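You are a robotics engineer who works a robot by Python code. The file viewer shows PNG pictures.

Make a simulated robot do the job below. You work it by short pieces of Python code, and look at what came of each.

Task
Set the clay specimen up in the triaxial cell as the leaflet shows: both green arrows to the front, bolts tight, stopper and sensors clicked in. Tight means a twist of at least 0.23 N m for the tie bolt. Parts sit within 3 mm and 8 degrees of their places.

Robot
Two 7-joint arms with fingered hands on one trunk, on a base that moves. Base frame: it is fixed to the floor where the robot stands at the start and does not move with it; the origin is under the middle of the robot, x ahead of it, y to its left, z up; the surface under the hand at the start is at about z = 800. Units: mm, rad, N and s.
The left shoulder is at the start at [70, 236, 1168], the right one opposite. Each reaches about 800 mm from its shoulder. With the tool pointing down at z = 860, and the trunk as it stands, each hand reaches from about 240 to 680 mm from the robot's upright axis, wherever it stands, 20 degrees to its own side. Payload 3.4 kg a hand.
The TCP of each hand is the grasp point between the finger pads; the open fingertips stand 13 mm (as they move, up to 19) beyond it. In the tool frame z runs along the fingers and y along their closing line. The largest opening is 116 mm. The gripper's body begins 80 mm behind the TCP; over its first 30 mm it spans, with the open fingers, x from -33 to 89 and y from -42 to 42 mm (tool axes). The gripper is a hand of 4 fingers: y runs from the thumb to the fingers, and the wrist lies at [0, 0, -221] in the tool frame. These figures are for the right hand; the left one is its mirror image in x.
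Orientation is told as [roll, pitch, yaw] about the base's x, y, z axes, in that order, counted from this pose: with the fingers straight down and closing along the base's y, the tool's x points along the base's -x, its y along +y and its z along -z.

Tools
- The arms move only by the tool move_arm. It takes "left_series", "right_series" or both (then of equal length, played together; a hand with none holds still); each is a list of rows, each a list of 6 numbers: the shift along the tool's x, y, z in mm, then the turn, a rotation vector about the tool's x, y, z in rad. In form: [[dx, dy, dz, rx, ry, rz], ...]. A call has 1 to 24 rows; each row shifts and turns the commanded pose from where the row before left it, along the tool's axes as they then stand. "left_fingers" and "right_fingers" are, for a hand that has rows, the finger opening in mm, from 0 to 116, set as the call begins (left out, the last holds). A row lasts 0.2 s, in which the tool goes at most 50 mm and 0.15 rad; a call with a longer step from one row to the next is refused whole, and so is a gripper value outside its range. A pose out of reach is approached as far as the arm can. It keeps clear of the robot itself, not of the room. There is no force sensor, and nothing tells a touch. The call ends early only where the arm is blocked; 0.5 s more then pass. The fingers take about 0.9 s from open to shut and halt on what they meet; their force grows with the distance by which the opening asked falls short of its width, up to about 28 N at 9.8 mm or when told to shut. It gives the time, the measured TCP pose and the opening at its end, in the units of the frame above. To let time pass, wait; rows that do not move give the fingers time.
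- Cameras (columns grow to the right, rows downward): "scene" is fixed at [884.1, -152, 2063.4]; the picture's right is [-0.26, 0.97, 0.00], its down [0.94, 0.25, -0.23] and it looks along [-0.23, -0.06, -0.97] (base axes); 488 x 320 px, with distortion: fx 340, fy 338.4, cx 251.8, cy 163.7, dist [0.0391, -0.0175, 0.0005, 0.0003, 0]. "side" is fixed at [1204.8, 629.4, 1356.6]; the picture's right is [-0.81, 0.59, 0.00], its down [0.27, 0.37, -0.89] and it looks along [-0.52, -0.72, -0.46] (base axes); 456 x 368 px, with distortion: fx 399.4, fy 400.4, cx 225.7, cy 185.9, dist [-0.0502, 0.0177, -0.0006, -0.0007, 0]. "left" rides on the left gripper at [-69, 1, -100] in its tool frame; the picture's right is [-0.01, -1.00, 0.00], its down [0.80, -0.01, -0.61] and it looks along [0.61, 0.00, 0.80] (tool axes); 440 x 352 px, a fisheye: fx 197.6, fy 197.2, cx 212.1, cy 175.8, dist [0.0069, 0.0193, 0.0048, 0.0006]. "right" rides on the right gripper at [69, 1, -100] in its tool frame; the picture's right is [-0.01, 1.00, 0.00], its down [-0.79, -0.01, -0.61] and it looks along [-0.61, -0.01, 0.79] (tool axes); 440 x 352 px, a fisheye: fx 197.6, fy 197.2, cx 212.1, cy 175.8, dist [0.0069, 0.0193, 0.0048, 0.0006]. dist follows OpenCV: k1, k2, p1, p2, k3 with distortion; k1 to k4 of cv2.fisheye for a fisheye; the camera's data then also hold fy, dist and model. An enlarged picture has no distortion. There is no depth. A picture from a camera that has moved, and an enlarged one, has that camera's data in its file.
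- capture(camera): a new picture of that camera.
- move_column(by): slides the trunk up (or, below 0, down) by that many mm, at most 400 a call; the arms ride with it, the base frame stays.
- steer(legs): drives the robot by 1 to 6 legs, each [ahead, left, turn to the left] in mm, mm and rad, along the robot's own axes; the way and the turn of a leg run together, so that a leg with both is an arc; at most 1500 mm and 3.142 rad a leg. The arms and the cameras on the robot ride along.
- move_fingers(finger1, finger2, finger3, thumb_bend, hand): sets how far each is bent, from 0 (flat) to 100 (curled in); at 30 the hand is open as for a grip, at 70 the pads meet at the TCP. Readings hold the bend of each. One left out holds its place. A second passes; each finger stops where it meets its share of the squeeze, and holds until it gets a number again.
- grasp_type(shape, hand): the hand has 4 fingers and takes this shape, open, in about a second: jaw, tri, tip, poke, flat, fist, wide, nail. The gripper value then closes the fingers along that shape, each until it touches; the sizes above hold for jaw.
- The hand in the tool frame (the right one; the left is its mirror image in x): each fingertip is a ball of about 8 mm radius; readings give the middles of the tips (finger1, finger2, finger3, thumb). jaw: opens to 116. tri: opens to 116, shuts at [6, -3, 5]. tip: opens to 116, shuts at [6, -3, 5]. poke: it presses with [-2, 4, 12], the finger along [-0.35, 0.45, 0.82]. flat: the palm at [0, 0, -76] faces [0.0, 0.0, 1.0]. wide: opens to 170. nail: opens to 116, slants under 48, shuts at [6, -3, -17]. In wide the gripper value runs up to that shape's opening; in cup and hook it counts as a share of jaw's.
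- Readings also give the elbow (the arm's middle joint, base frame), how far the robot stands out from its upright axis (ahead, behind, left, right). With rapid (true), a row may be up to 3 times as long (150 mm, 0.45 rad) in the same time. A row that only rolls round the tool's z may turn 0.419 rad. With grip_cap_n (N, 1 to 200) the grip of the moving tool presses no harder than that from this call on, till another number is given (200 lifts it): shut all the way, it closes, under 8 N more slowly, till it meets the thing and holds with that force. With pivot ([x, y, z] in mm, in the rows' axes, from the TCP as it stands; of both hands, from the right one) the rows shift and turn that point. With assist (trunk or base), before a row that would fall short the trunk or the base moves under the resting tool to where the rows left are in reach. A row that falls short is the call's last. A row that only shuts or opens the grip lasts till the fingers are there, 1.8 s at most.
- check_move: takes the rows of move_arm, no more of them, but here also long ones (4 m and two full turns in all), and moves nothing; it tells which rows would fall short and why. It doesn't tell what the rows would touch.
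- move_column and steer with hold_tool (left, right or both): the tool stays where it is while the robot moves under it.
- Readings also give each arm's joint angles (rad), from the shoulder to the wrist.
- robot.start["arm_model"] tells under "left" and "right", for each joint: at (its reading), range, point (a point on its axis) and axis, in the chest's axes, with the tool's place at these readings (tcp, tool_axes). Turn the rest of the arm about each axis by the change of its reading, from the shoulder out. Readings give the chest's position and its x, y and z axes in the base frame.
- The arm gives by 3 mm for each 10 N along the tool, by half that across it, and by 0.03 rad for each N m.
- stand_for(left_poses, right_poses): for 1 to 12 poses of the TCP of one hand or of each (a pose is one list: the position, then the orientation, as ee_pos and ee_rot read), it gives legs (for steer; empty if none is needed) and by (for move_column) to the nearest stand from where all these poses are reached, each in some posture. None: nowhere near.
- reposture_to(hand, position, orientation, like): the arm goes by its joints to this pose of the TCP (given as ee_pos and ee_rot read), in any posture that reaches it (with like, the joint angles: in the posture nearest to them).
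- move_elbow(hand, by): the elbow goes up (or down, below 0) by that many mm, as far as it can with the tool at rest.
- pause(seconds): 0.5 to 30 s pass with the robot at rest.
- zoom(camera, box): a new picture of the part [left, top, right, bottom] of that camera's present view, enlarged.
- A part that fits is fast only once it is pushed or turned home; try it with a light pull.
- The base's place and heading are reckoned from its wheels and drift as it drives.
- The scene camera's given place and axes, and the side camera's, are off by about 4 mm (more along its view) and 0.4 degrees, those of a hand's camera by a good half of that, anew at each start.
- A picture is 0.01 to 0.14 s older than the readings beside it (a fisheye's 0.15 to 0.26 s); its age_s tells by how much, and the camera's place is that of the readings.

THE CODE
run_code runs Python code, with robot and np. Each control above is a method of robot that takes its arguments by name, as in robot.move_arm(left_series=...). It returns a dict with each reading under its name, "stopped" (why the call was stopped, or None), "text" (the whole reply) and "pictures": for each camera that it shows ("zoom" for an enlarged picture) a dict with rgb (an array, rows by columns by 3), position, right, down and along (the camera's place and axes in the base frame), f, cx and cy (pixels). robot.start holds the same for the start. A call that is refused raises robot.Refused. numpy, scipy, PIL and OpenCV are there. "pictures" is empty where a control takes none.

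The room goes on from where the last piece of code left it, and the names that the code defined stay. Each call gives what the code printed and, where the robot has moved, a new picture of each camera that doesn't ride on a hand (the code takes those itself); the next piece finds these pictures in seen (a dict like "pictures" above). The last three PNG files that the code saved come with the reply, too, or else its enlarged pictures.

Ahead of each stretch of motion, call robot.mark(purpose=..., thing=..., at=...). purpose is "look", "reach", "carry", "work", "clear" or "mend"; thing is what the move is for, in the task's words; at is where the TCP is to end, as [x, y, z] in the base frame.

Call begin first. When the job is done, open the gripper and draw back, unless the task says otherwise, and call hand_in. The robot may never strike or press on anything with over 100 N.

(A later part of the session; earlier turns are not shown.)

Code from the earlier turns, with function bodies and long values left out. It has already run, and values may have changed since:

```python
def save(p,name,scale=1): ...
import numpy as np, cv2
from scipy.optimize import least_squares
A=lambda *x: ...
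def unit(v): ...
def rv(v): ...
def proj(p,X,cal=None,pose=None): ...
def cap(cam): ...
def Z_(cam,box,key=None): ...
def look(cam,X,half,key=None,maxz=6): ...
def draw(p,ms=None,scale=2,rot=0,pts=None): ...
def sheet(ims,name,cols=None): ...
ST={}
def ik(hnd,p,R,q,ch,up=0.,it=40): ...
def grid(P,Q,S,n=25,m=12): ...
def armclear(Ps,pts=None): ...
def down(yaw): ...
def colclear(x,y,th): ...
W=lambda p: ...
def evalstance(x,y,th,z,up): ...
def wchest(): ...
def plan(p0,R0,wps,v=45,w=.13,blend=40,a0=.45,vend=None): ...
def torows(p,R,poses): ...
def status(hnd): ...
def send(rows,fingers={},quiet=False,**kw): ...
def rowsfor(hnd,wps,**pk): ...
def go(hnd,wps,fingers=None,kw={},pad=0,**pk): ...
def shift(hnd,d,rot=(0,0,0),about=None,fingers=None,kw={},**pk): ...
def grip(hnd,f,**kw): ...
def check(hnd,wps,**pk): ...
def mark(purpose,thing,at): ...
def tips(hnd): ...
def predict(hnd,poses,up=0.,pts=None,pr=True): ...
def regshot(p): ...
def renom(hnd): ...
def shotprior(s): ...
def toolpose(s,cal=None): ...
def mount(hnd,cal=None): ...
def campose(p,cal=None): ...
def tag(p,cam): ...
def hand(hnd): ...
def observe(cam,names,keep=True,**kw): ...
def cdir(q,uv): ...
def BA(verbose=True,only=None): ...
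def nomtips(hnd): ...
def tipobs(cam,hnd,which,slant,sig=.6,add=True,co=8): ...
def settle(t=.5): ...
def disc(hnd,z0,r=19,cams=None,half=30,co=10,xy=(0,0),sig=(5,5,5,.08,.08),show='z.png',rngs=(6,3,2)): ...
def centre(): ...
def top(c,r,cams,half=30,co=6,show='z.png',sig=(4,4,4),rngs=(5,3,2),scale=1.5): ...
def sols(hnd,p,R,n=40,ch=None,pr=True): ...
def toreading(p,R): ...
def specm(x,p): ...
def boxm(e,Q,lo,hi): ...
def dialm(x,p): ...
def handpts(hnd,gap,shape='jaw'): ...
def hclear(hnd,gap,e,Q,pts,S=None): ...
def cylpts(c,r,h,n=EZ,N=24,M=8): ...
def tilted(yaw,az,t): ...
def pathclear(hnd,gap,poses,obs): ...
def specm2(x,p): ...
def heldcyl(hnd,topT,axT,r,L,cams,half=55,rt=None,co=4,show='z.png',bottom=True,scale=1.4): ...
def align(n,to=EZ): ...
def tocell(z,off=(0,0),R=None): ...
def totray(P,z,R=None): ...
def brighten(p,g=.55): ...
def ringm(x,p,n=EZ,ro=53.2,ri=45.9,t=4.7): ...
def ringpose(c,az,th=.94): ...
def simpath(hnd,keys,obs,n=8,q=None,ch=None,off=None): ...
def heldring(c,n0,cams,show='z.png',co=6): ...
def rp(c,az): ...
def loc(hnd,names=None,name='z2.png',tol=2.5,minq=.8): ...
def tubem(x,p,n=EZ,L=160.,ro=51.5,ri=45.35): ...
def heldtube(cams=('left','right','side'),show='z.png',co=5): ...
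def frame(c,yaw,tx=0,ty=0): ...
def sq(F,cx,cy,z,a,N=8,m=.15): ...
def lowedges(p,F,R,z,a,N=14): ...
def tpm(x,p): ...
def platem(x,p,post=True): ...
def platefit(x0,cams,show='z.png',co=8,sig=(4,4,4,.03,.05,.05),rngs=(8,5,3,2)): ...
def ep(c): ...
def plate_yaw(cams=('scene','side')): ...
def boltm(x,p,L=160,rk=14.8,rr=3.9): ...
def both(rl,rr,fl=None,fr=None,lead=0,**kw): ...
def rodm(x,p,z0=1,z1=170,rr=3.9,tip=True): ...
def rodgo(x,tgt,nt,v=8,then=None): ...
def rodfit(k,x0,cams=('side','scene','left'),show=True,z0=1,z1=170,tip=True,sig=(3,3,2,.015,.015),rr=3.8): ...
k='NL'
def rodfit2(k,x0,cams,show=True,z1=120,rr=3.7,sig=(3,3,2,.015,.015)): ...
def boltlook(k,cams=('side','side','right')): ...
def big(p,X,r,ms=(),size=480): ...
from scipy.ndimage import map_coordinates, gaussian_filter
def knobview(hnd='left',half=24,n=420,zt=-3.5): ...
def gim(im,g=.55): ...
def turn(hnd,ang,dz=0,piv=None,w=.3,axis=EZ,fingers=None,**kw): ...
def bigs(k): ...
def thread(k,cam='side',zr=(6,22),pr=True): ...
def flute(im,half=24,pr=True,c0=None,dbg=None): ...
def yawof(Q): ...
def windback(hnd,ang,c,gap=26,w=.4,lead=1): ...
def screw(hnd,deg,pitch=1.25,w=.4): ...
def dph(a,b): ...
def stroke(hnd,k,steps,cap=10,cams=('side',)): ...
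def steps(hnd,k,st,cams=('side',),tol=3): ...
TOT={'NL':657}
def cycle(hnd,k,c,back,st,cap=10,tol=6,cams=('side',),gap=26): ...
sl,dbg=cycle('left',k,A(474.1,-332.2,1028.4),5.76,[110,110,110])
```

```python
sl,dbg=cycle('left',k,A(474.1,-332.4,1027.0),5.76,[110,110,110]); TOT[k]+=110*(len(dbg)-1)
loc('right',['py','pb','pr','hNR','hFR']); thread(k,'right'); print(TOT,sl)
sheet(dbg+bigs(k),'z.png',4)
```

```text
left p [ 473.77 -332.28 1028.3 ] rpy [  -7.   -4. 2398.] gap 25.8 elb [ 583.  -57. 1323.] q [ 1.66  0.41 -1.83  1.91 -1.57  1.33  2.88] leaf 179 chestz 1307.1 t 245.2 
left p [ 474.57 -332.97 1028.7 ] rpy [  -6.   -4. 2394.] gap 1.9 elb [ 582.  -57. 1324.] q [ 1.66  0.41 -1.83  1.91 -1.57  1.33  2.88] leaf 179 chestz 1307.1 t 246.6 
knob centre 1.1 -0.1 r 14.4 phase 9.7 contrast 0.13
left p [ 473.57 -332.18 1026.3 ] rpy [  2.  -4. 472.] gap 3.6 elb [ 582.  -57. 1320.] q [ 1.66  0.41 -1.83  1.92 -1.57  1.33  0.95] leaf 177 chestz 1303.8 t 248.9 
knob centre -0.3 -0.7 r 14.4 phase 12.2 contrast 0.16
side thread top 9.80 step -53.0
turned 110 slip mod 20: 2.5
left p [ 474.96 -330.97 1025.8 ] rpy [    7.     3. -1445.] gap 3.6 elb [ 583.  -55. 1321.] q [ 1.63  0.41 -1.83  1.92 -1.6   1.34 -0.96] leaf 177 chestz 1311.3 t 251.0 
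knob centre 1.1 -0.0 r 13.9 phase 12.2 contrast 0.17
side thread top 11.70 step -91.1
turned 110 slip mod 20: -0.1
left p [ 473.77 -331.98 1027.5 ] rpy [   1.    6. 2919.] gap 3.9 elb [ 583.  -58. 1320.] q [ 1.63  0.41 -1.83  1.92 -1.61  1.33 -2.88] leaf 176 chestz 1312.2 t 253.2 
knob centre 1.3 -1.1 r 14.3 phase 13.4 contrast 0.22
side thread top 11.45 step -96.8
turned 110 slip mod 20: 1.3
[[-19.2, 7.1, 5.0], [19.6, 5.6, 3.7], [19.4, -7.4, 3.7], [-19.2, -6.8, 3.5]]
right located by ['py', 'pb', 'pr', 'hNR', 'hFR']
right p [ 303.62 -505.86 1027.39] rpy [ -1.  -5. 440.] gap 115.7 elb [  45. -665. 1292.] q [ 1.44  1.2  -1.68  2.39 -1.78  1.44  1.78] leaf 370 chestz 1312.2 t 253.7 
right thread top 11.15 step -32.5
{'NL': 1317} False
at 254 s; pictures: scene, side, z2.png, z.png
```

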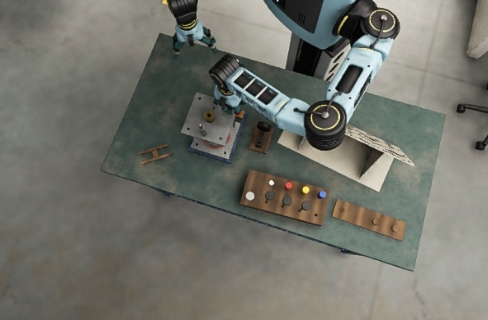

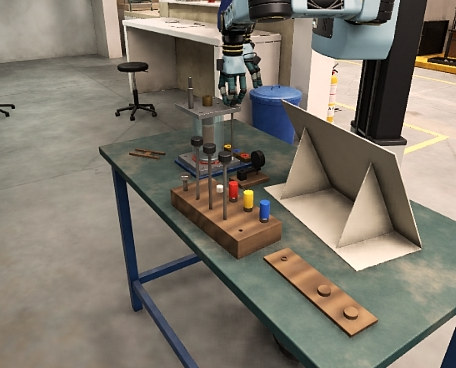

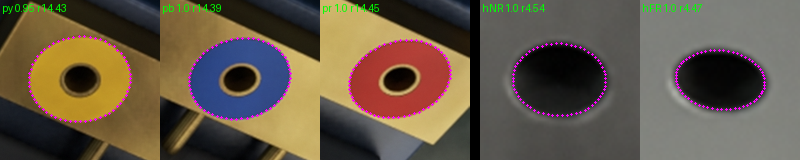

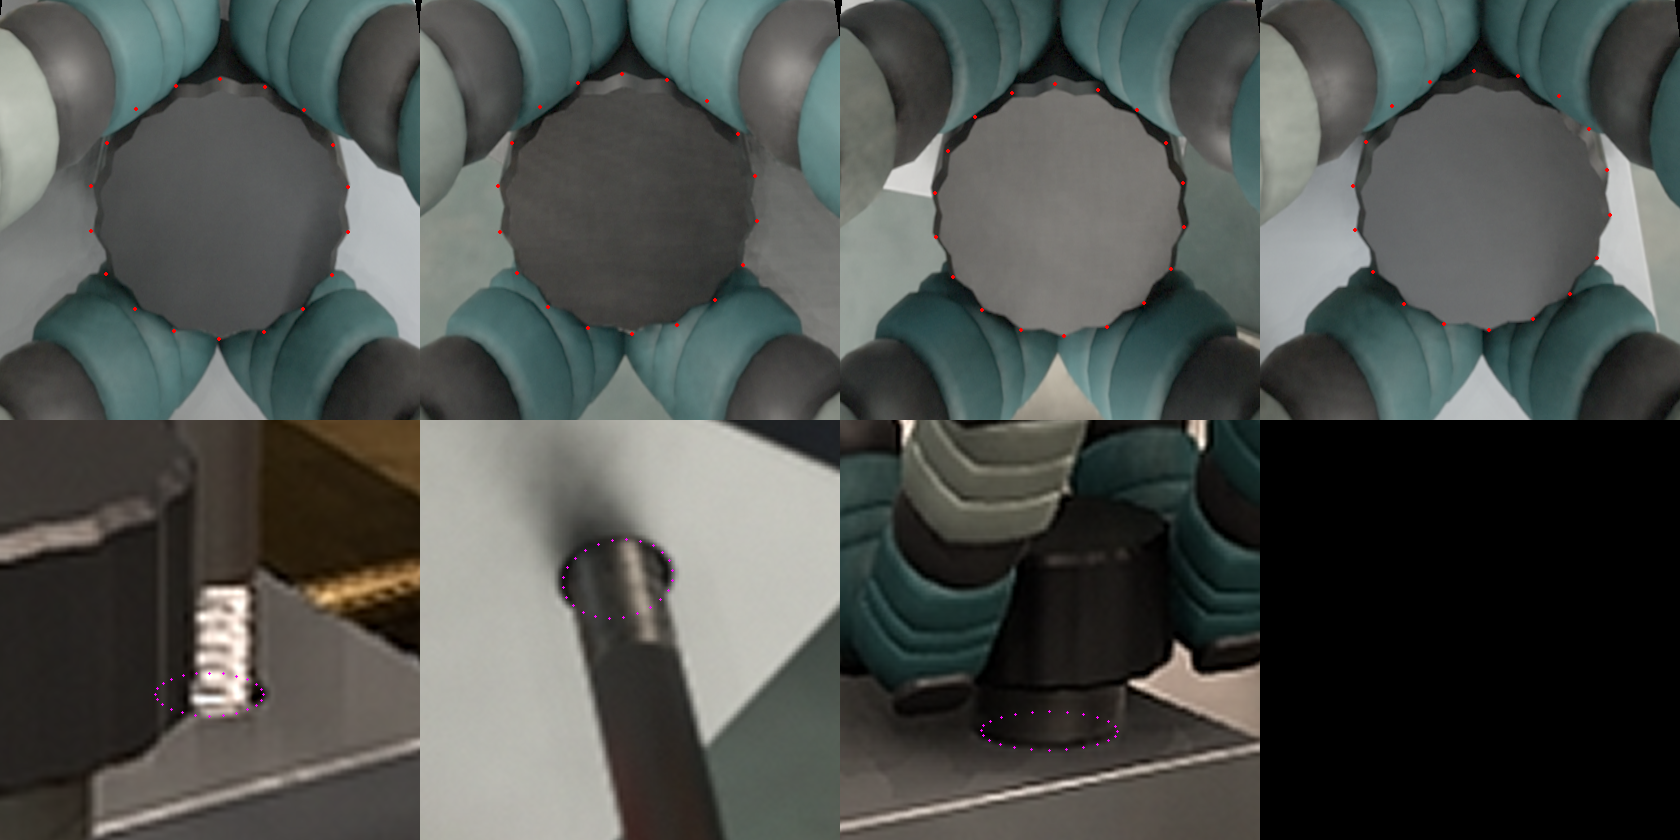

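```python
def ryaw(hnd): return ST[hnd+'_ee_rot'][2]
def wrap(a): return (a+np.pi)%(2*np.pi)-np.pi
def steps(hnd,k,st,cams=(),tol=5,y0=None,w=.4):
    dbg=[]; ph=flute(knobview(hnd),dbg=dbg); slipped=False; y=ryaw(hnd) if y0 is None else y0
    for d in st:
        screw(hnd,d,w=w); y1=ryaw(hnd); settle(); y-=np.radians(d); TOT[k]=TOT.get(k,0)+d
        p2=flute(knobview(hnd),dbg=dbg)
        for c in cams: thread(k,c)
        lag=(wrap(y1-y)*1e3,wrap(ryaw(hnd)-y)*1e3)
        print('turned',d,'total',TOT[k],'slip mod 20: %.1f'%dph(p2,ph),'lag mrad %.0f %.0f'%lag)
        if abs(dph(p2,ph))>tol or np.mean(lag)>9: slipped=True; break
        ph=p2
    e,Q=hand(hnd); print(((tips(hnd)-e)@Q).round(1).tolist())
    return slipped,dbg
windback('left',5.76,A(474.1,-332.4,1026.2),lead=2); ya=ryaw('left')
grip('left',0,grip_cap_n=10); yb=ryaw('left'); settle(); y0=np.mean([ya,yb,ryaw('left')])
sl,dbg=steps('left',k,[50]*6,y0=y0,w=.25)
loc('right',['py','pb','pr','hNR','hFR']); thread(k,'right'); print(TOT,sl)
sheet(dbg[-4:]+bigs(k),'z.png',4)
```

```text
left p [ 474.98 -333.57 1025.9 ] rpy [  -2.   -4. 2398.] gap 27.6 elb [ 584.  -55. 1311.] q [ 1.59  0.41 -1.79  1.9  -1.63  1.37  2.87] leaf 174 chestz 1312.6 t 257.9 
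left p [ 474.78 -333.77 1026.1 ] rpy [  -1.   -4. 2393.] gap 8.0 elb [ 584.  -55. 1311.] q [ 1.59  0.41 -1.79  1.9  -1.63  1.37  2.87] leaf 174 chestz 1312.6 t 259.3 
knob centre 0.9 -1.9 r 14.5 phase 3.0 contrast 0.23
left p [ 473.68 -333.58 1025.7 ] rpy [   5.   -8. 1519.] gap 5.9 elb [ 582.  -55. 1310.] q [ 1.58  0.41 -1.79  1.9  -1.62  1.37  1.99] leaf 173 chestz 1312.7 t 261.3 
knob centre -0.0 -1.0 r 14.5 phase 4.7 contrast 0.22
turned 50 total 1367 slip mod 20: 1.6 lag mrad -3 -3
left p [ 473.77 -332.58 1024.3 ] rpy [  7.  -1. 650.] gap 5.6 elb [ 584.  -56. 1314.] q [ 1.62  0.41 -1.81  1.91 -1.59  1.35  1.12] leaf 174 chestz 1307.0 t 263.5 
knob centre -0.6 -0.4 r 14.6 phase 4.6 contrast 0.18
turned 50 total 1417 slip mod 20: -0.1 lag mrad 1 -1
left p [ 473.76 -331.08 1025.5 ] rpy [   3.    6. -227.] gap 5.7 elb [ 583.  -55. 1317.] q [ 1.63  0.41 -1.82  1.91 -1.59  1.34  0.25] leaf 175 chestz 1307.3 t 265.4 
knob centre 0.2 -0.5 r 14.4 phase 4.9 contrast 0.21
turned 50 total 1467 slip mod 20: 0.4 lag mrad -4 -6
left p [ 473.67 -331.78 1024.7 ] rpy [   -4.    11. -1092.] gap 5.0 elb [ 584.  -56. 1316.] q [ 1.62  0.41 -1.81  1.9  -1.59  1.35 -0.62] leaf 175 chestz 1308.3 t 267.4 
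knob centre -0.6 -0.7 r 14.1 phase 5.1 contrast 0.19
turned 50 total 1517 slip mod 20: 0.2 lag mrad 4 -0
left p [ 474.67 -333.07 1024.8 ] rpy [   -2.     5. -1967.] gap 5.1 elb [ 583.  -56. 1317.] q [ 1.62  0.41 -1.82  1.9  -1.6   1.35 -1.49] leaf 175 chestz 1311.5 t 269.4 
knob centre 1.2 0.5 r 14.5 phase 7.1 contrast 0.19
turned 50 total 1567 slip mod 20: 2.0 lag mrad 2 -0
left p [ 474.68 -333.57 1024.9 ] rpy [   -7.     2. -2839.] gap 4.3 elb [ 584.  -57. 1319.] q [ 1.62  0.41 -1.82  1.9  -1.61  1.34 -2.36] leaf 177 chestz 1314.7 t 271.4 
knob centre 1.2 -0.8 r 14.5 phase 8.2 contrast 0.19
turned 50 total 1617 slip mod 20: 1.0 lag mrad 2 4
[[-19.3, 7.6, 4.7], [19.3, 3.2, 4.5], [19.6, -8.0, 4.2], [-19.4, -9.1, 2.8]]
right located by ['py', 'pb', 'pr', 'hNR', 'hFR']
right p [ 304.23 -505.44 1027.87] rpy [ -1.  -4. 441.] gap 115.7 elb [  46. -663. 1294.] q [ 1.43  1.2  -1.68  2.39 -1.78  1.44  1.78] leaf 368 chestz 1314.7 t 271.9 
right thread top 9.75 step -32.6
{'NL': 1617} False
at 272 s; pictures: scene, side, z2.png, z.png
```

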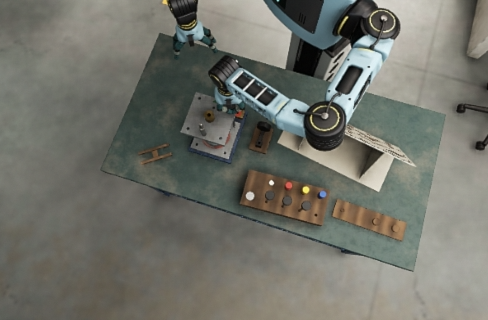

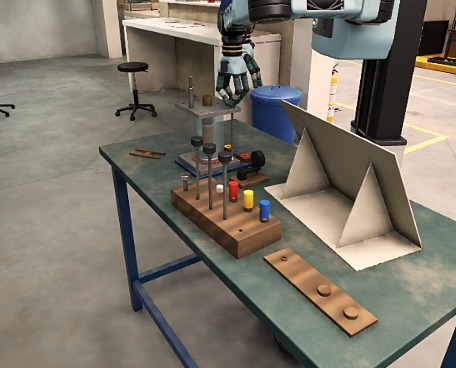

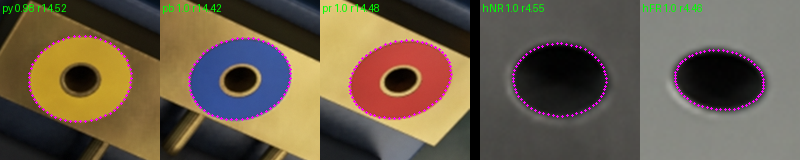

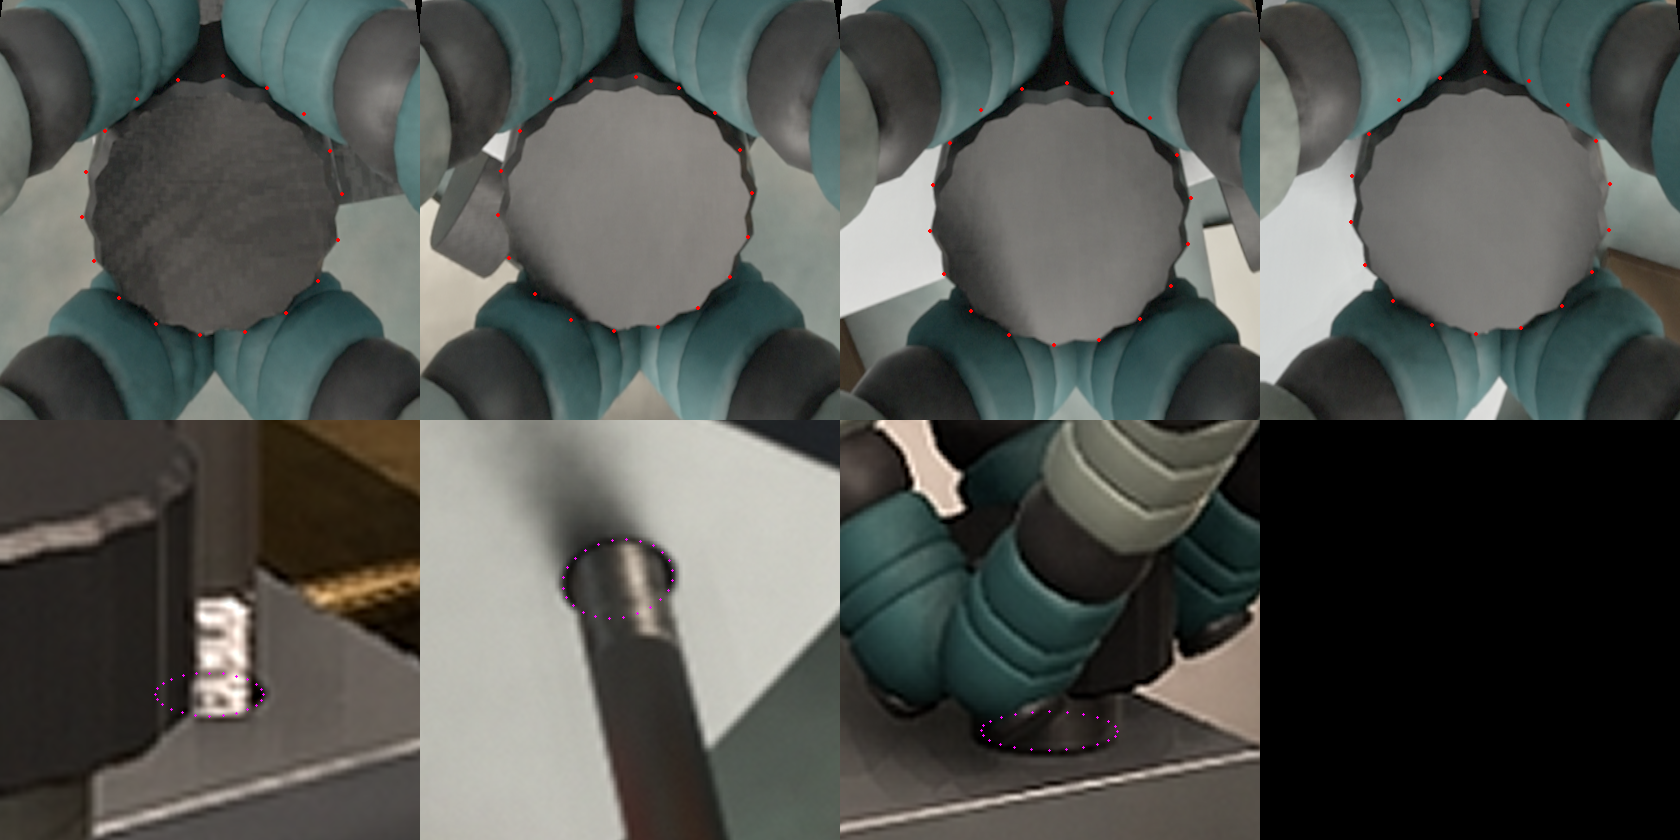

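```python
sl,dbg=steps('left',k,[30],y0=y0-np.radians(300),w=.2)
if not sl:
    windback('left',5.76,A(474.1,-332.4,1025.2),lead=2); ya=ryaw('left')
    grip('left',0,grip_cap_n=10); yb=ryaw('left'); settle(); y0=np.mean([ya,yb,ryaw('left')])
    sl,dbg=steps('left',k,[50]*4,y0=y0,w=.25)
loc('right',['py','pb','pr','hNR','hFR']); thread(k,'right'); print(TOT,sl)
sheet(dbg[-4:]+bigs(k),'z.png',4)
```

```text
knob centre 0.6 -0.9 r 14.5 phase 8.3 contrast 0.17
left p [ 474.67 -332.37 1026.  ] rpy [  -5.   -1. 2923.] gap 4.4 elb [ 585.  -56. 1319.] q [ 1.62  0.41 -1.82  1.9  -1.61  1.34 -2.88] leaf 176 chestz 1314.0 t 273.2 
knob centre 0.7 -2.1 r 14.2 phase 9.6 contrast 0.21
turned 30 total 1647 slip mod 20: 1.4 lag mrad 5 3
[[-19.2, 9.2, 3.9], [19.3, 3.2, 4.5], [18.7, -9.0, 4.0], [-19.4, -9.1, 2.8]]
left p [ 474.98 -334.17 1025.1 ] rpy [   2.   -2. 2399.] gap 27.1 elb [ 585.  -54. 1311.] q [ 1.59  0.42 -1.78  1.9  -1.62  1.37  2.87] leaf 175 chestz 1312.7 t 277.8 
left p [ 474.98 -334.07 1025.1 ] rpy [   2.   -2. 2396.] gap 6.6 elb [ 585.  -54. 1311.] q [ 1.59  0.42 -1.78  1.9  -1.62  1.37  2.87] leaf 175 chestz 1312.7 t 279.2 
knob centre -0.1 -2.3 r 14.5 phase 20.0 contrast 0.20
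left p [ 473.77 -333.08 1025.3 ] rpy [   8.   -3. 1530.] gap 3.2 elb [ 584.  -55. 1313.] q [ 1.59  0.41 -1.8   1.9  -1.61  1.35  2.  ] leaf 174 chestz 1312.8 t 281.2 
knob centre -0.0 -1.4 r 14.4 phase 6.3 contrast 0.12
turned 50 total 1697 slip mod 20: 6.4 lag mrad 6 9
[[-18.9, 10.7, 3.9], [19.4, 5.3, 3.8], [18.8, -6.0, 4.0], [-18.9, -8.2, 3.0]]
right located by ['py', 'pb', 'pr', 'hNR', 'hFR']
right p [ 303.71 -505.44 1028.13] rpy [ -1.  -3. 440.] gap 115.7 elb [  46. -664. 1293.] q [ 1.43  1.2  -1.68  2.39 -1.78  1.45  1.78] leaf 369 chestz 1312.8 t 281.7 
right thread top 9.95 step -27.4
{'NL': 1697} True
at 282 s; pictures: scene, side, z2.png, z.png
```

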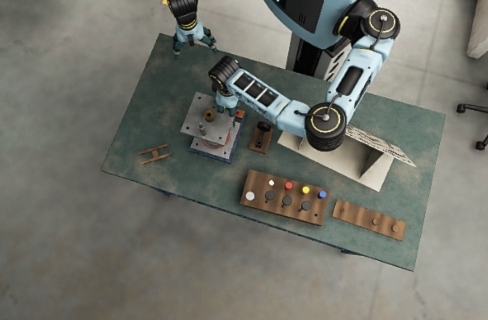

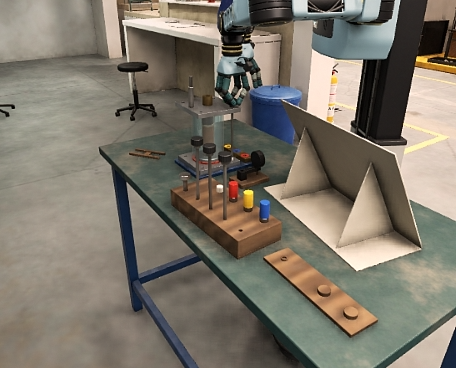

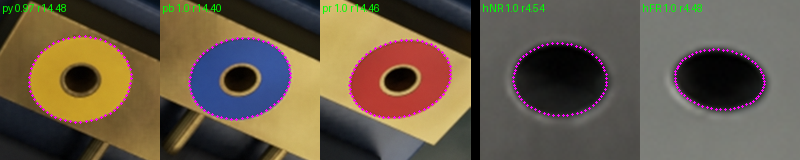

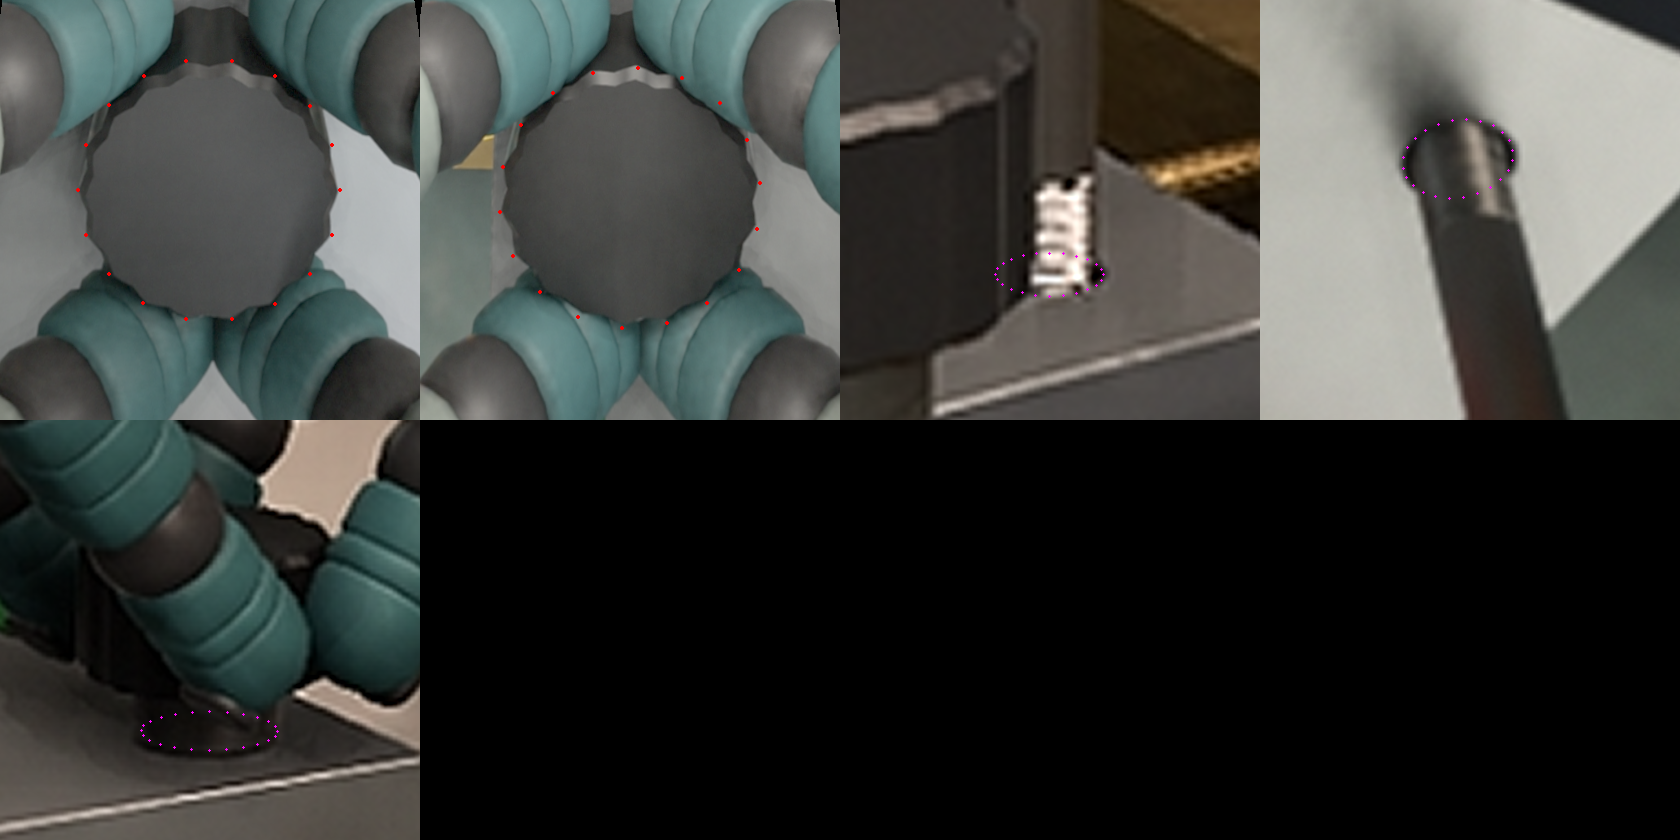

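```python
yc=y0-np.radians(50)
def tighten(hnd,k,yc,n,d=15,lagmax=16):
    dbg=[]; ph=flute(knobview(hnd),dbg=dbg,pr=False)
    for j in range(n):
        screw(hnd,d,pitch=0.6,w=.15); y1=ryaw(hnd); settle(); yc-=np.radians(d); TOT[k]+=d
        p2=flute(knobview(hnd),dbg=dbg,pr=False); s=(p2-ph+2.5)%20-2.5; ph=p2
        lag=(wrap(y1-yc)*1e3,wrap(ryaw(hnd)-yc)*1e3)
        print('   total',TOT[k],'slip %.1f of %d'%(s,d),'lag mrad %.0f %.0f'%lag)
        if s>d*.75 or np.mean(lag)>lagmax: break
    e,Q=hand(hnd); print(((tips(hnd)-e)@Q).round(1).tolist())
    return yc,dbg
yc,dbg=tighten('left',k,yc,5)
sheet(dbg[-6:],'z.png',3)
```

```text
left p [ 473.67 -332.98 1025.1 ] rpy [   9.    6. 1265.] gap 3.6 elb [ 583.  -53. 1312.] q [ 1.59  0.42 -1.8   1.9  -1.62  1.35  1.73] leaf 173 chestz 1313.2 t 282.7 
   total 1712 slip 1.8 of 15 lag mrad 2 0
left p [ 473.47 -332.98 1025.  ] rpy [   9.    2. 1001.] gap 3.5 elb [ 583.  -54. 1312.] q [ 1.59  0.41 -1.8   1.9  -1.62  1.35  1.47] leaf 173 chestz 1313.2 t 284.2 
   total 1727 slip 0.6 of 15 lag mrad 0 0
left p [ 473.37 -332.88 1024.9 ] rpy [  5.   7. 736.] gap 3.5 elb [ 583.  -54. 1312.] q [ 1.59  0.42 -1.8   1.9  -1.62  1.35  1.21] leaf 173 chestz 1313.2 t 285.7 
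   total 1742 slip 0.0 of 15 lag mrad -3 -3
left p [ 474.68 -333.87 1024.4 ] rpy [  7.  11. 480.] gap 2.6 elb [ 584.  -54. 1312.] q [ 1.59  0.42 -1.8   1.9  -1.62  1.35  0.95] leaf 173 chestz 1313.1 t 287.3 
   total 1757 slip 9.4 of 15 lag mrad 3 3
left p [ 474.28 -333.87 1023.9 ] rpy [ -2.   9. 229.] gap 1.3 elb [ 583.  -53. 1312.] q [ 1.59  0.42 -1.8   1.9  -1.62  1.35  0.7 ] leaf 172 chestz 1313.1 t 288.7 
   total 1772 slip 15.5 of 15 lag mrad 14 10
[[-19.0, 10.6, 4.9], [19.3, 2.3, 2.9], [19.4, -8.9, 5.4], [-20.7, -1.8, 1.5]]
at 289 s; pictures: scene, side, z.png
```

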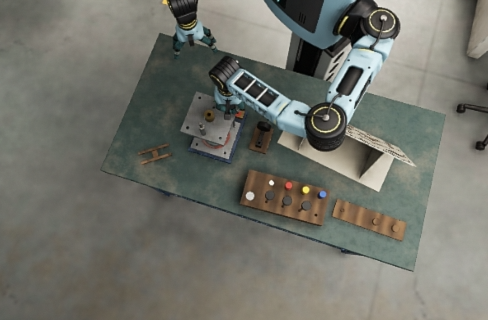

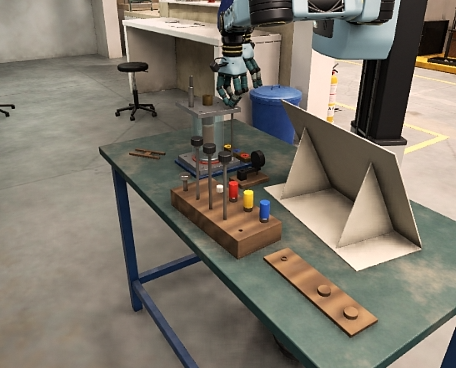

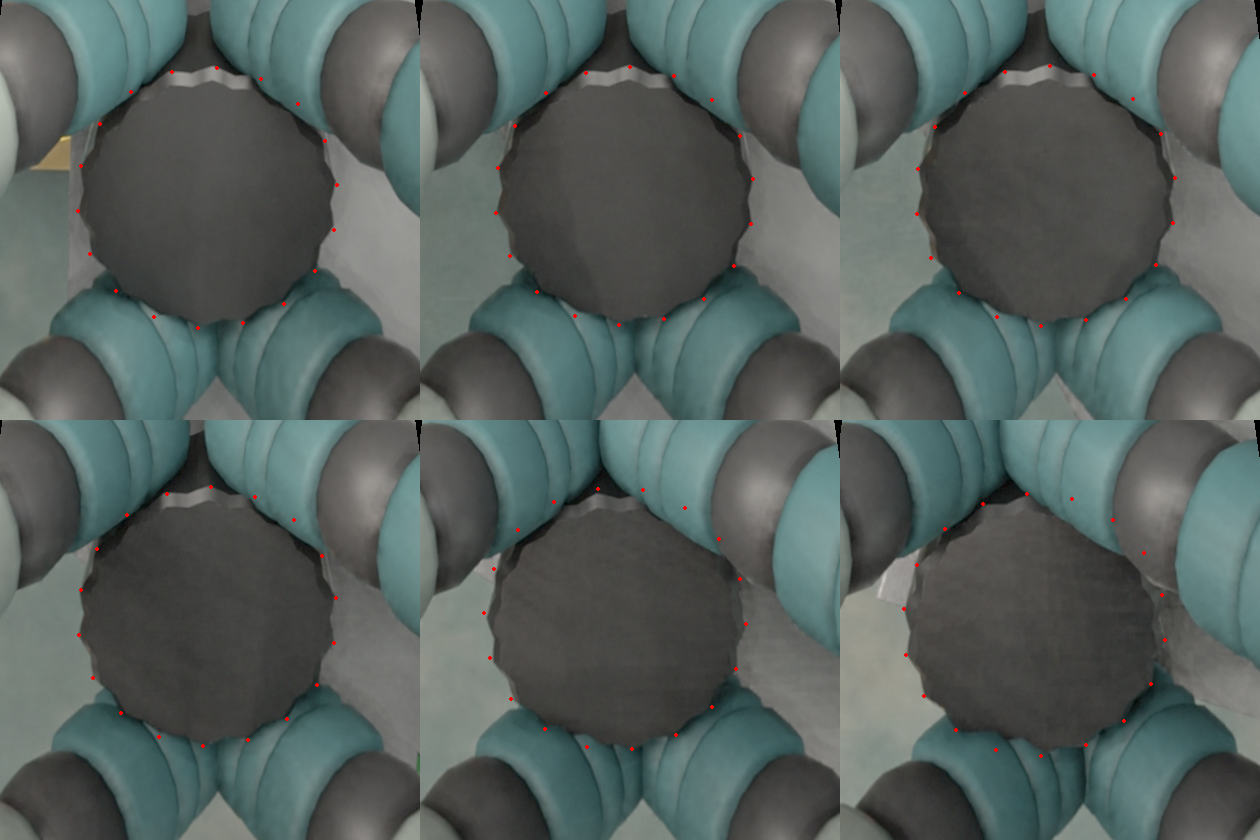

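```python
grip('left',0,grip_cap_n=20); l1=wrap(ryaw('left')-yc)*1e3; settle(); print('lag',l1,wrap(ryaw('left')-yc)*1e3)
yc,dbg=tighten('left',k,yc,1,d=10)
sheet(dbg[-6:],'z.png',3)
```

```text
left p [ 472.37 -333.09 1024.5 ] rpy [ -1.  10. 224.] gap 0.1 elb [ 583.  -52. 1312.] q [ 1.59  0.42 -1.8   1.9  -1.62  1.35  0.69] leaf 172 chestz 1313.1 t 289.8 
lag 8.661564992911597 7.661564992911707
left p [ 472.17 -333.19 1024.  ] rpy [ 3.  9. 44.] gap 0.0 elb [ 583.  -54. 1311.] q [ 1.59  0.42 -1.8   1.9  -1.62  1.35  0.52] leaf 171 chestz 1312.4 t 291.4 
   total 1782 slip 9.7 of 10 lag mrad 3 1
[[-19.3, 9.6, 4.0], [19.8, -2.1, 1.5], [19.3, -10.0, 6.4], [-20.4, -0.1, 0.9]]
at 292 s; pictures: scene, side, z.png
```

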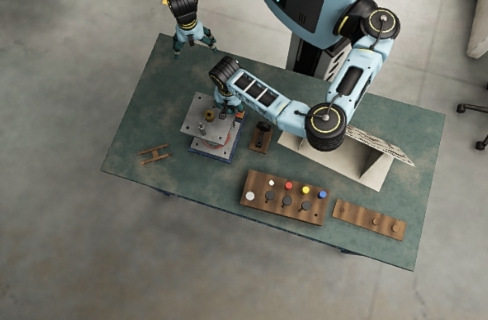

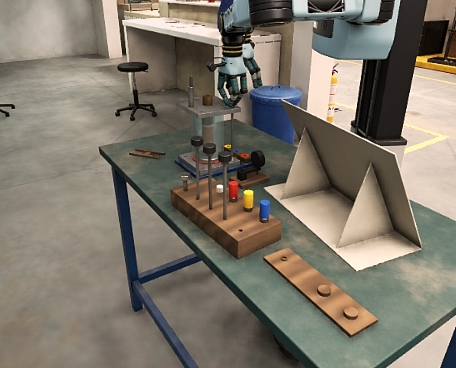

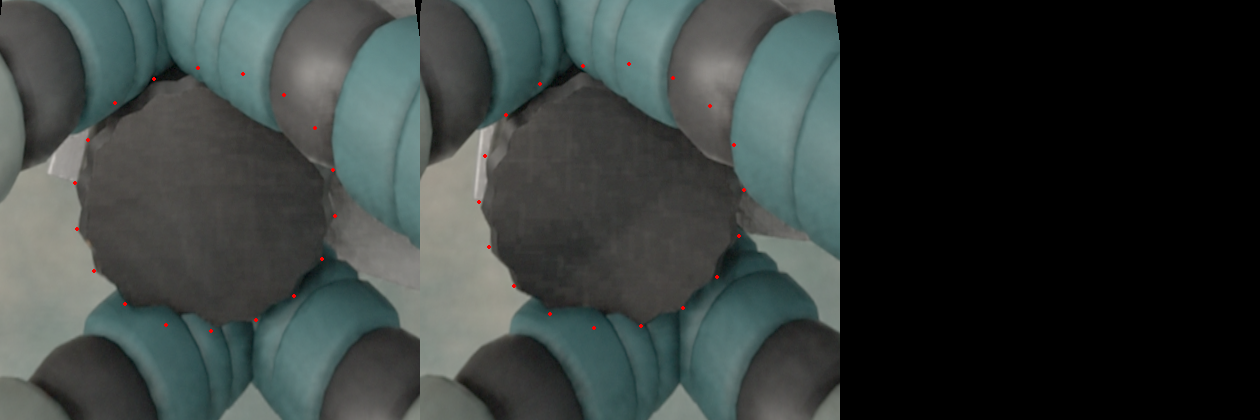

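```python
pa=cap('left'); print({k_:(v if k_!='rgb' else v.shape) for k_,v in pa.items() if k_ not in('g','G')}.keys())
save(pa,'z.png',scale=3)
print(ST['left_bend'])
```

```text
dict_keys(['position', 'right', 'down', 'along', 'f', 'cx', 'cy', 'fy', 'dist', 'model', 'age_s', 'rgb', 'cam', 'shot', 'R0', 't0'])
[69.0, 75.0, 68.0, 76.0]
at 292 s; pictures: z.png
```

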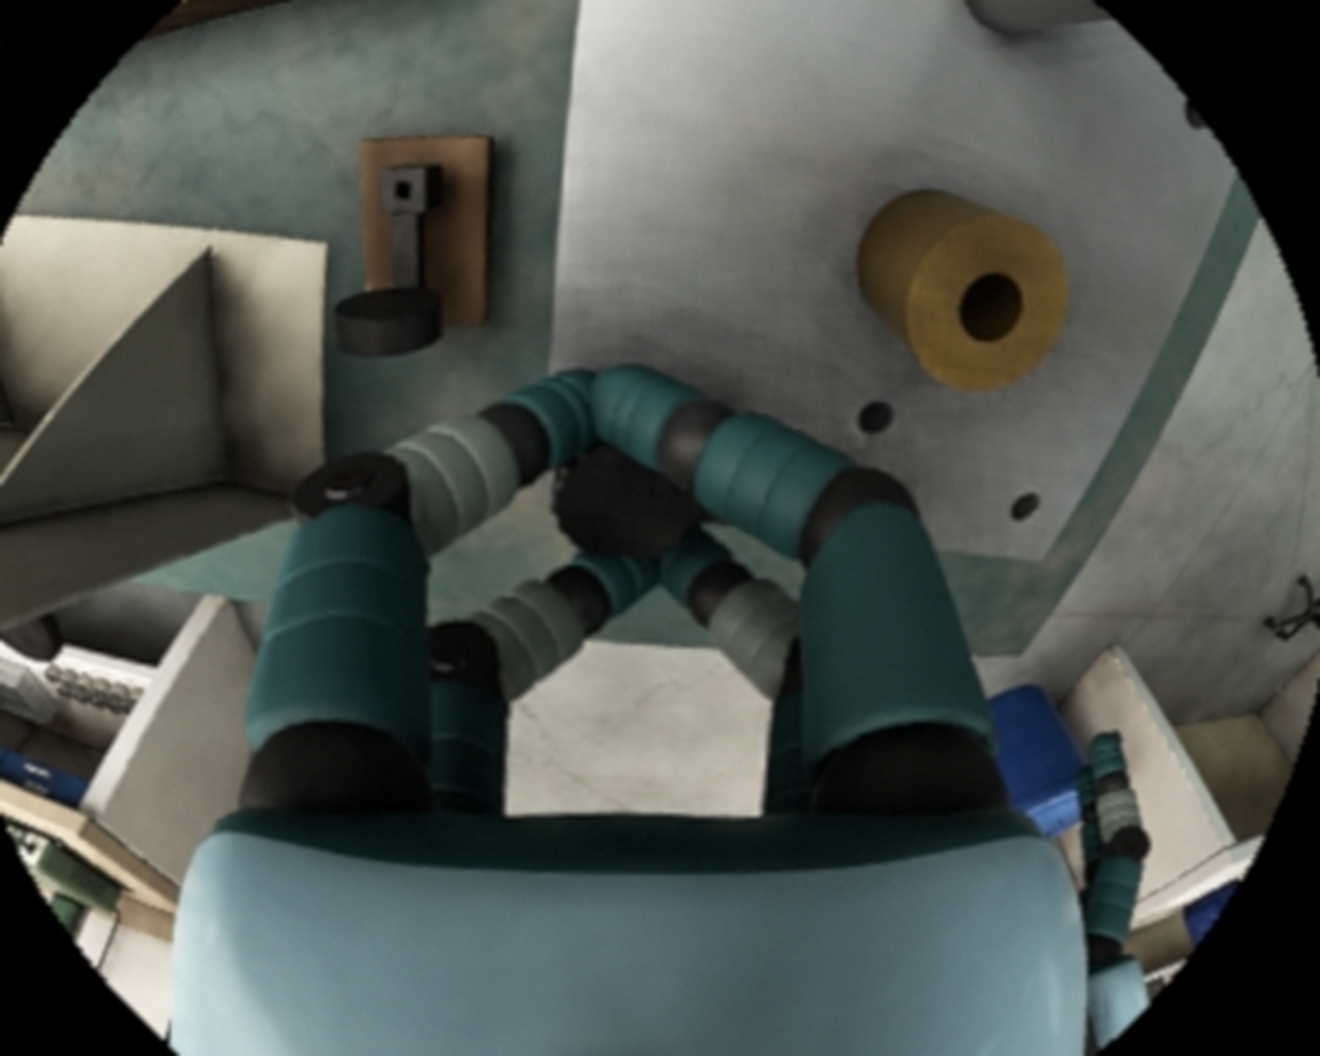

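```python
import cv2
FARB={'left':[[2,200,62,260],[372,190,432,250],[180,215,246,268],[20,250,60,290]],'right':[[2,200,62,260],[372,190,432,250],[180,215,246,268]]}
def farshots(hnd): return [Z_(hnd,b) for b in FARB[hnd]]
def relrot(PA,PB,pr=True):
    ra=[];rb=[]
    for a,b in zip(PA,PB):
        ga,gb=[cv2.GaussianBlur(cv2.cvtColor(np.asarray(p['rgb']).astype(np.uint8),cv2.COLOR_RGB2GRAY),(0,0),1.2) for p in(a,b)]
        gb=np.clip(gb.astype(float)*np.median(ga)/np.median(gb),0,255).astype(np.uint8)
        c=cv2.goodFeaturesToTrack(ga,60,.03,14,blockSize=9)
        if c is None: continue
        d,s,_=cv2.calcOpticalFlowPyrLK(ga,gb,c,None,winSize=(31,31),maxLevel=3); c2,s2,_=cv2.calcOpticalFlowPyrLK(gb,ga,d,None,winSize=(31,31),maxLevel=3)
        ok=(s.ravel()>0)&(np.linalg.norm((c2-c)[:,0],axis=1)<.3)
        Rm=np.c_[a['right'],a['down'],a['along']]
        for u,v in zip(c[ok,0],d[ok,0]):
            col=a['rgb'][int(u[1]),int(u[0])].astype(float)
            if col[1]>col[0]*1.35 and col[2]>col[0]*1.35 and abs(col[1]-col[2])<25: continue
            ra.append(unit(Rm@A((u[0]-a['cx'])/a['f'],(u[1]-a['cy'])/a['f'],1))); rb.append(unit(Rm@A((v[0]-a['cx'])/a['f'],(v[1]-a['cy'])/a['f'],1)))
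    ra=np.array(ra); rb=np.array(rb)
    fun=lambda w:(rb@rv(w*1e-3).T-ra).ravel()*1e3
    w=least_squares(fun,np.zeros(3),loss='soft_l1',f_scale=.5).x; r=least_squares(fun,w,loss='cauchy',f_scale=.4)
    if pr: print('hand turned (mrad, base axes)',r.x,'n',len(ra),'med res %.2f'%np.median(np.linalg.norm(r.fun.reshape(-1,3),axis=1)))
    return r.x
FA=farshots('left'); FA2=farshots('left'); relrot(FA,FA2)
grip('left',26); y1=ryaw('left'); settle(); FB=farshots('left'); relrot(FA,FB)
print('lag',wrap(y1-yc)*1e3,wrap(ryaw('left')-yc)*1e3)
dbg=[]; flute(knobview(),dbg=dbg)
sheet([draw(p,[],scale=1) for p in FA]+[draw(p,[],scale=1) for p in FB]+dbg,'z.png',4)
```

```text
hand turned (mrad, base axes) [0. 0. 0.] n 123 med res 0.02
left p [ 474.78 -334.67 1026.1 ] rpy [-2.  8. 40.] gap 27.0 elb [ 584.  -53. 1313.] q [ 1.59  0.42 -1.8   1.9  -1.62  1.35  0.51] leaf 174 chestz 1312.9 t 293.3 
hand turned (mrad, base axes) [-0.81 -1.52 -6.05] n 98 med res 0.54
lag -0.8055098076553691 -0.8055098076553691
knob centre -1.2 -0.5 r 14.4 phase 4.9 contrast 0.17
at 294 s; pictures: scene, side, z.png
```

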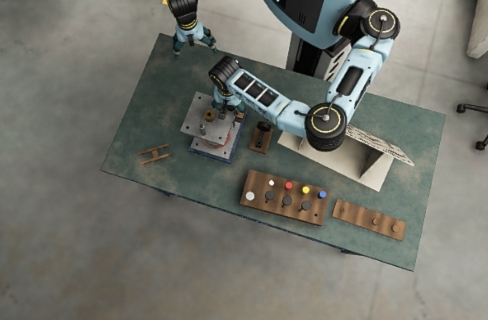

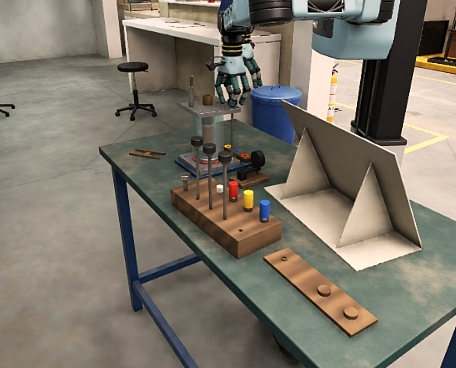

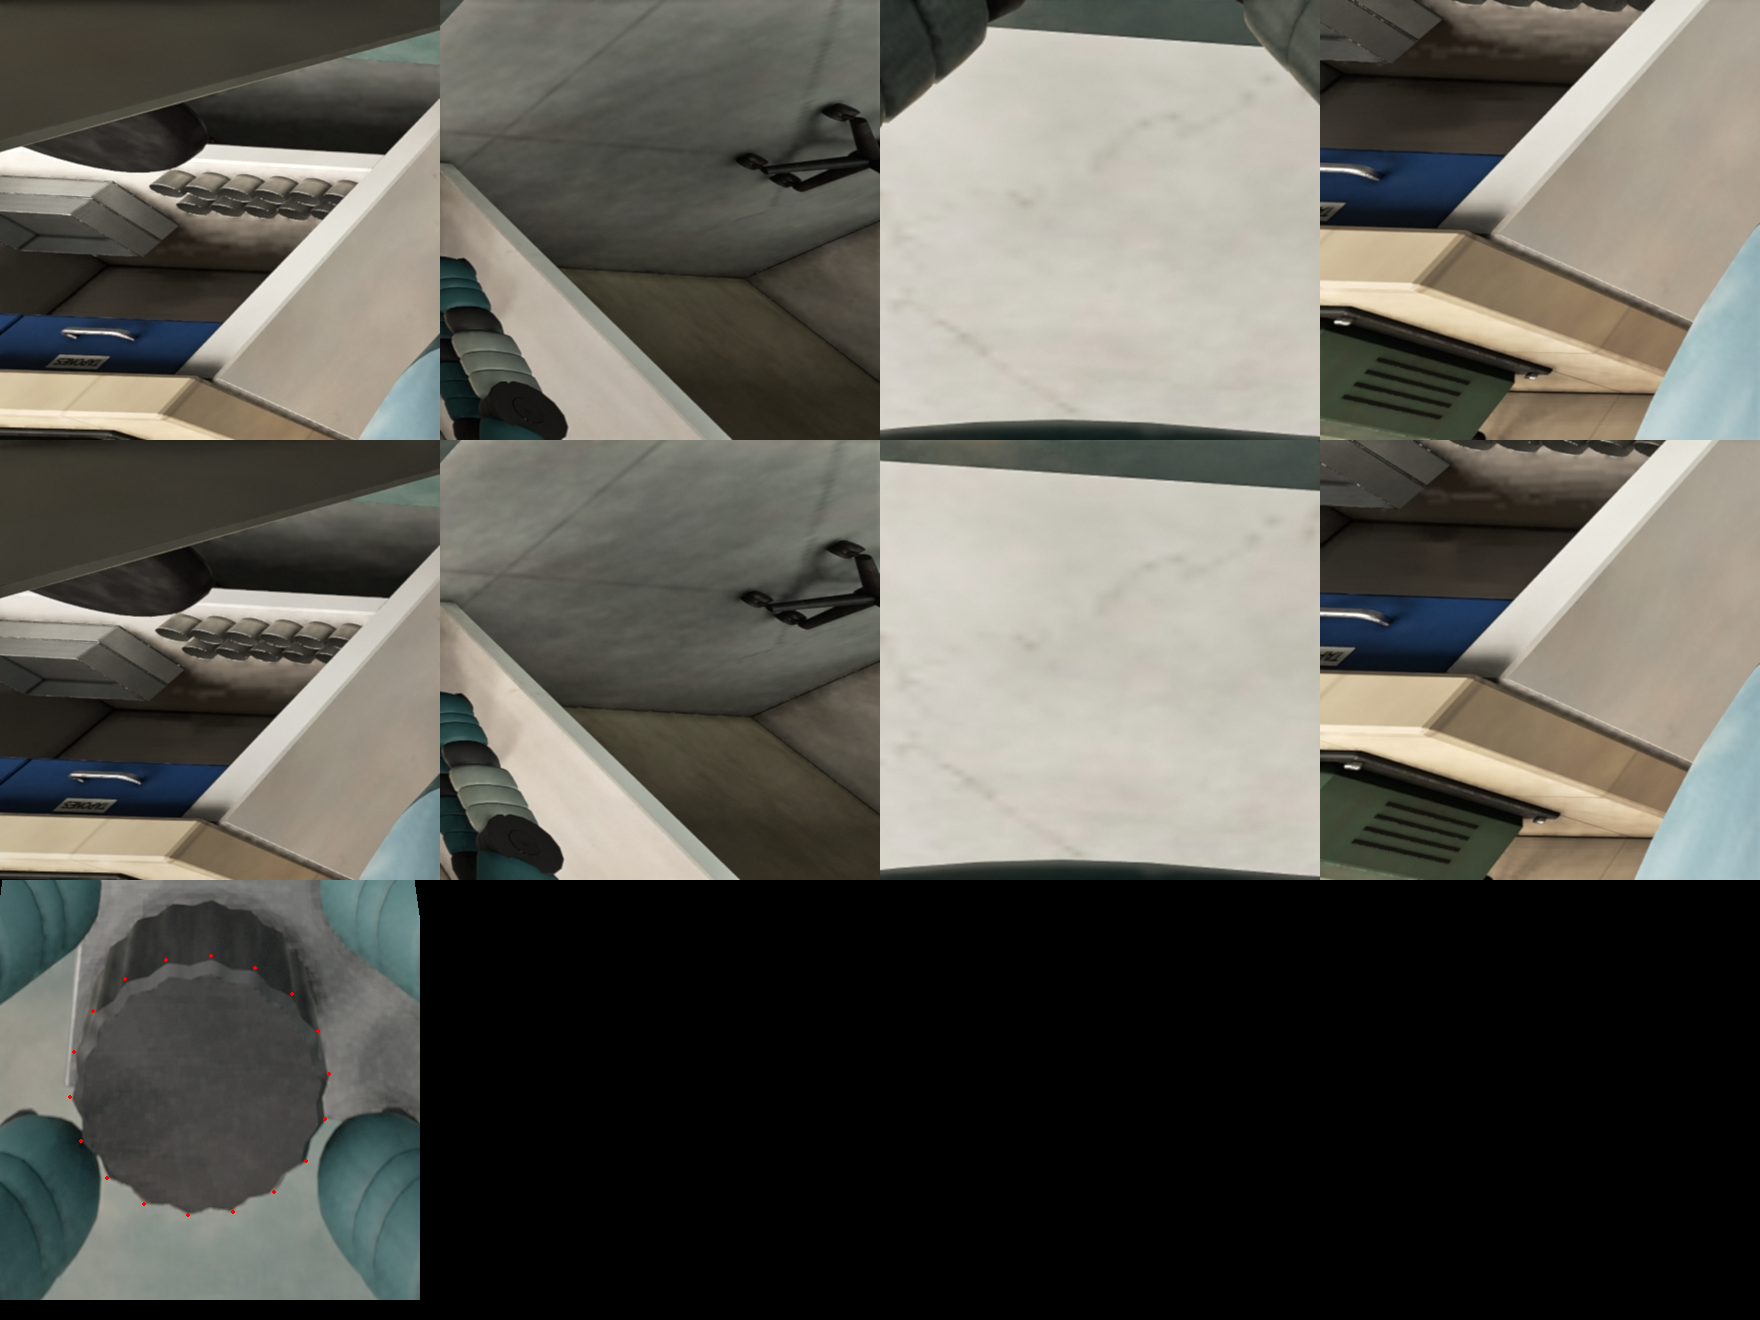

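```python
e,Q=hand('left')
KT=A(474.1,-332.4,1029.3)
print('knob in tool',(KT-e)@Q)
send({'left':[[0,0,0,0,0,0],[6,.4,0,0,0,0],[8,.5,0.3,0,0,0],[4.7,.3,.3,0,0,0]]},{'left':38}); settle()
def knobview(hnd='left',half=24,n=420,zt=-3.5,xt=0):
    e,Q=hand(hnd); c=e+Q@A(xt,0,zt); p=look(hnd,c,26)
    g=np.linspace(-half,half,n); X,Y=np.meshgrid(g,g)
    P=c+np.outer(X.ravel(),Q[:,1])*(-1 if hnd=='left' else 1)+np.outer(Y.ravel(),Q[:,0])*(1 if hnd=='left' else -1)
    uv=proj(p,P); return np.stack([map_coordinates(p['rgb'][...,j].astype(float),[uv[:,1],uv[:,0]],order=1).reshape(n,n) for j in range(3)],-1)
dbg=[]; flute(knobview(xt=-19),dbg=dbg)
e,Q=hand('left'); print('knob in tool',(KT-e)@Q)
sheet(dbg+[big(look('side',KT,25),KT,45,size=420)],'z.png')
```

```text
knob in tool [-0.23  1.88 -3.51]
left p [ 456.87 -333.17 1025.5 ] rpy [-2.  8. 40.] gap 38.0 elb [ 583.  -61. 1317.] q [ 1.62  0.39 -1.81  1.94 -1.61  1.34  0.57] leaf 173 chestz 1311.6 t 295.2 
knob centre -0.5 0.1 r 14.4 phase 4.8 contrast 0.11
knob in tool [-17.2    0.18  -3.78]
at 296 s; pictures: scene, side, z.png
```

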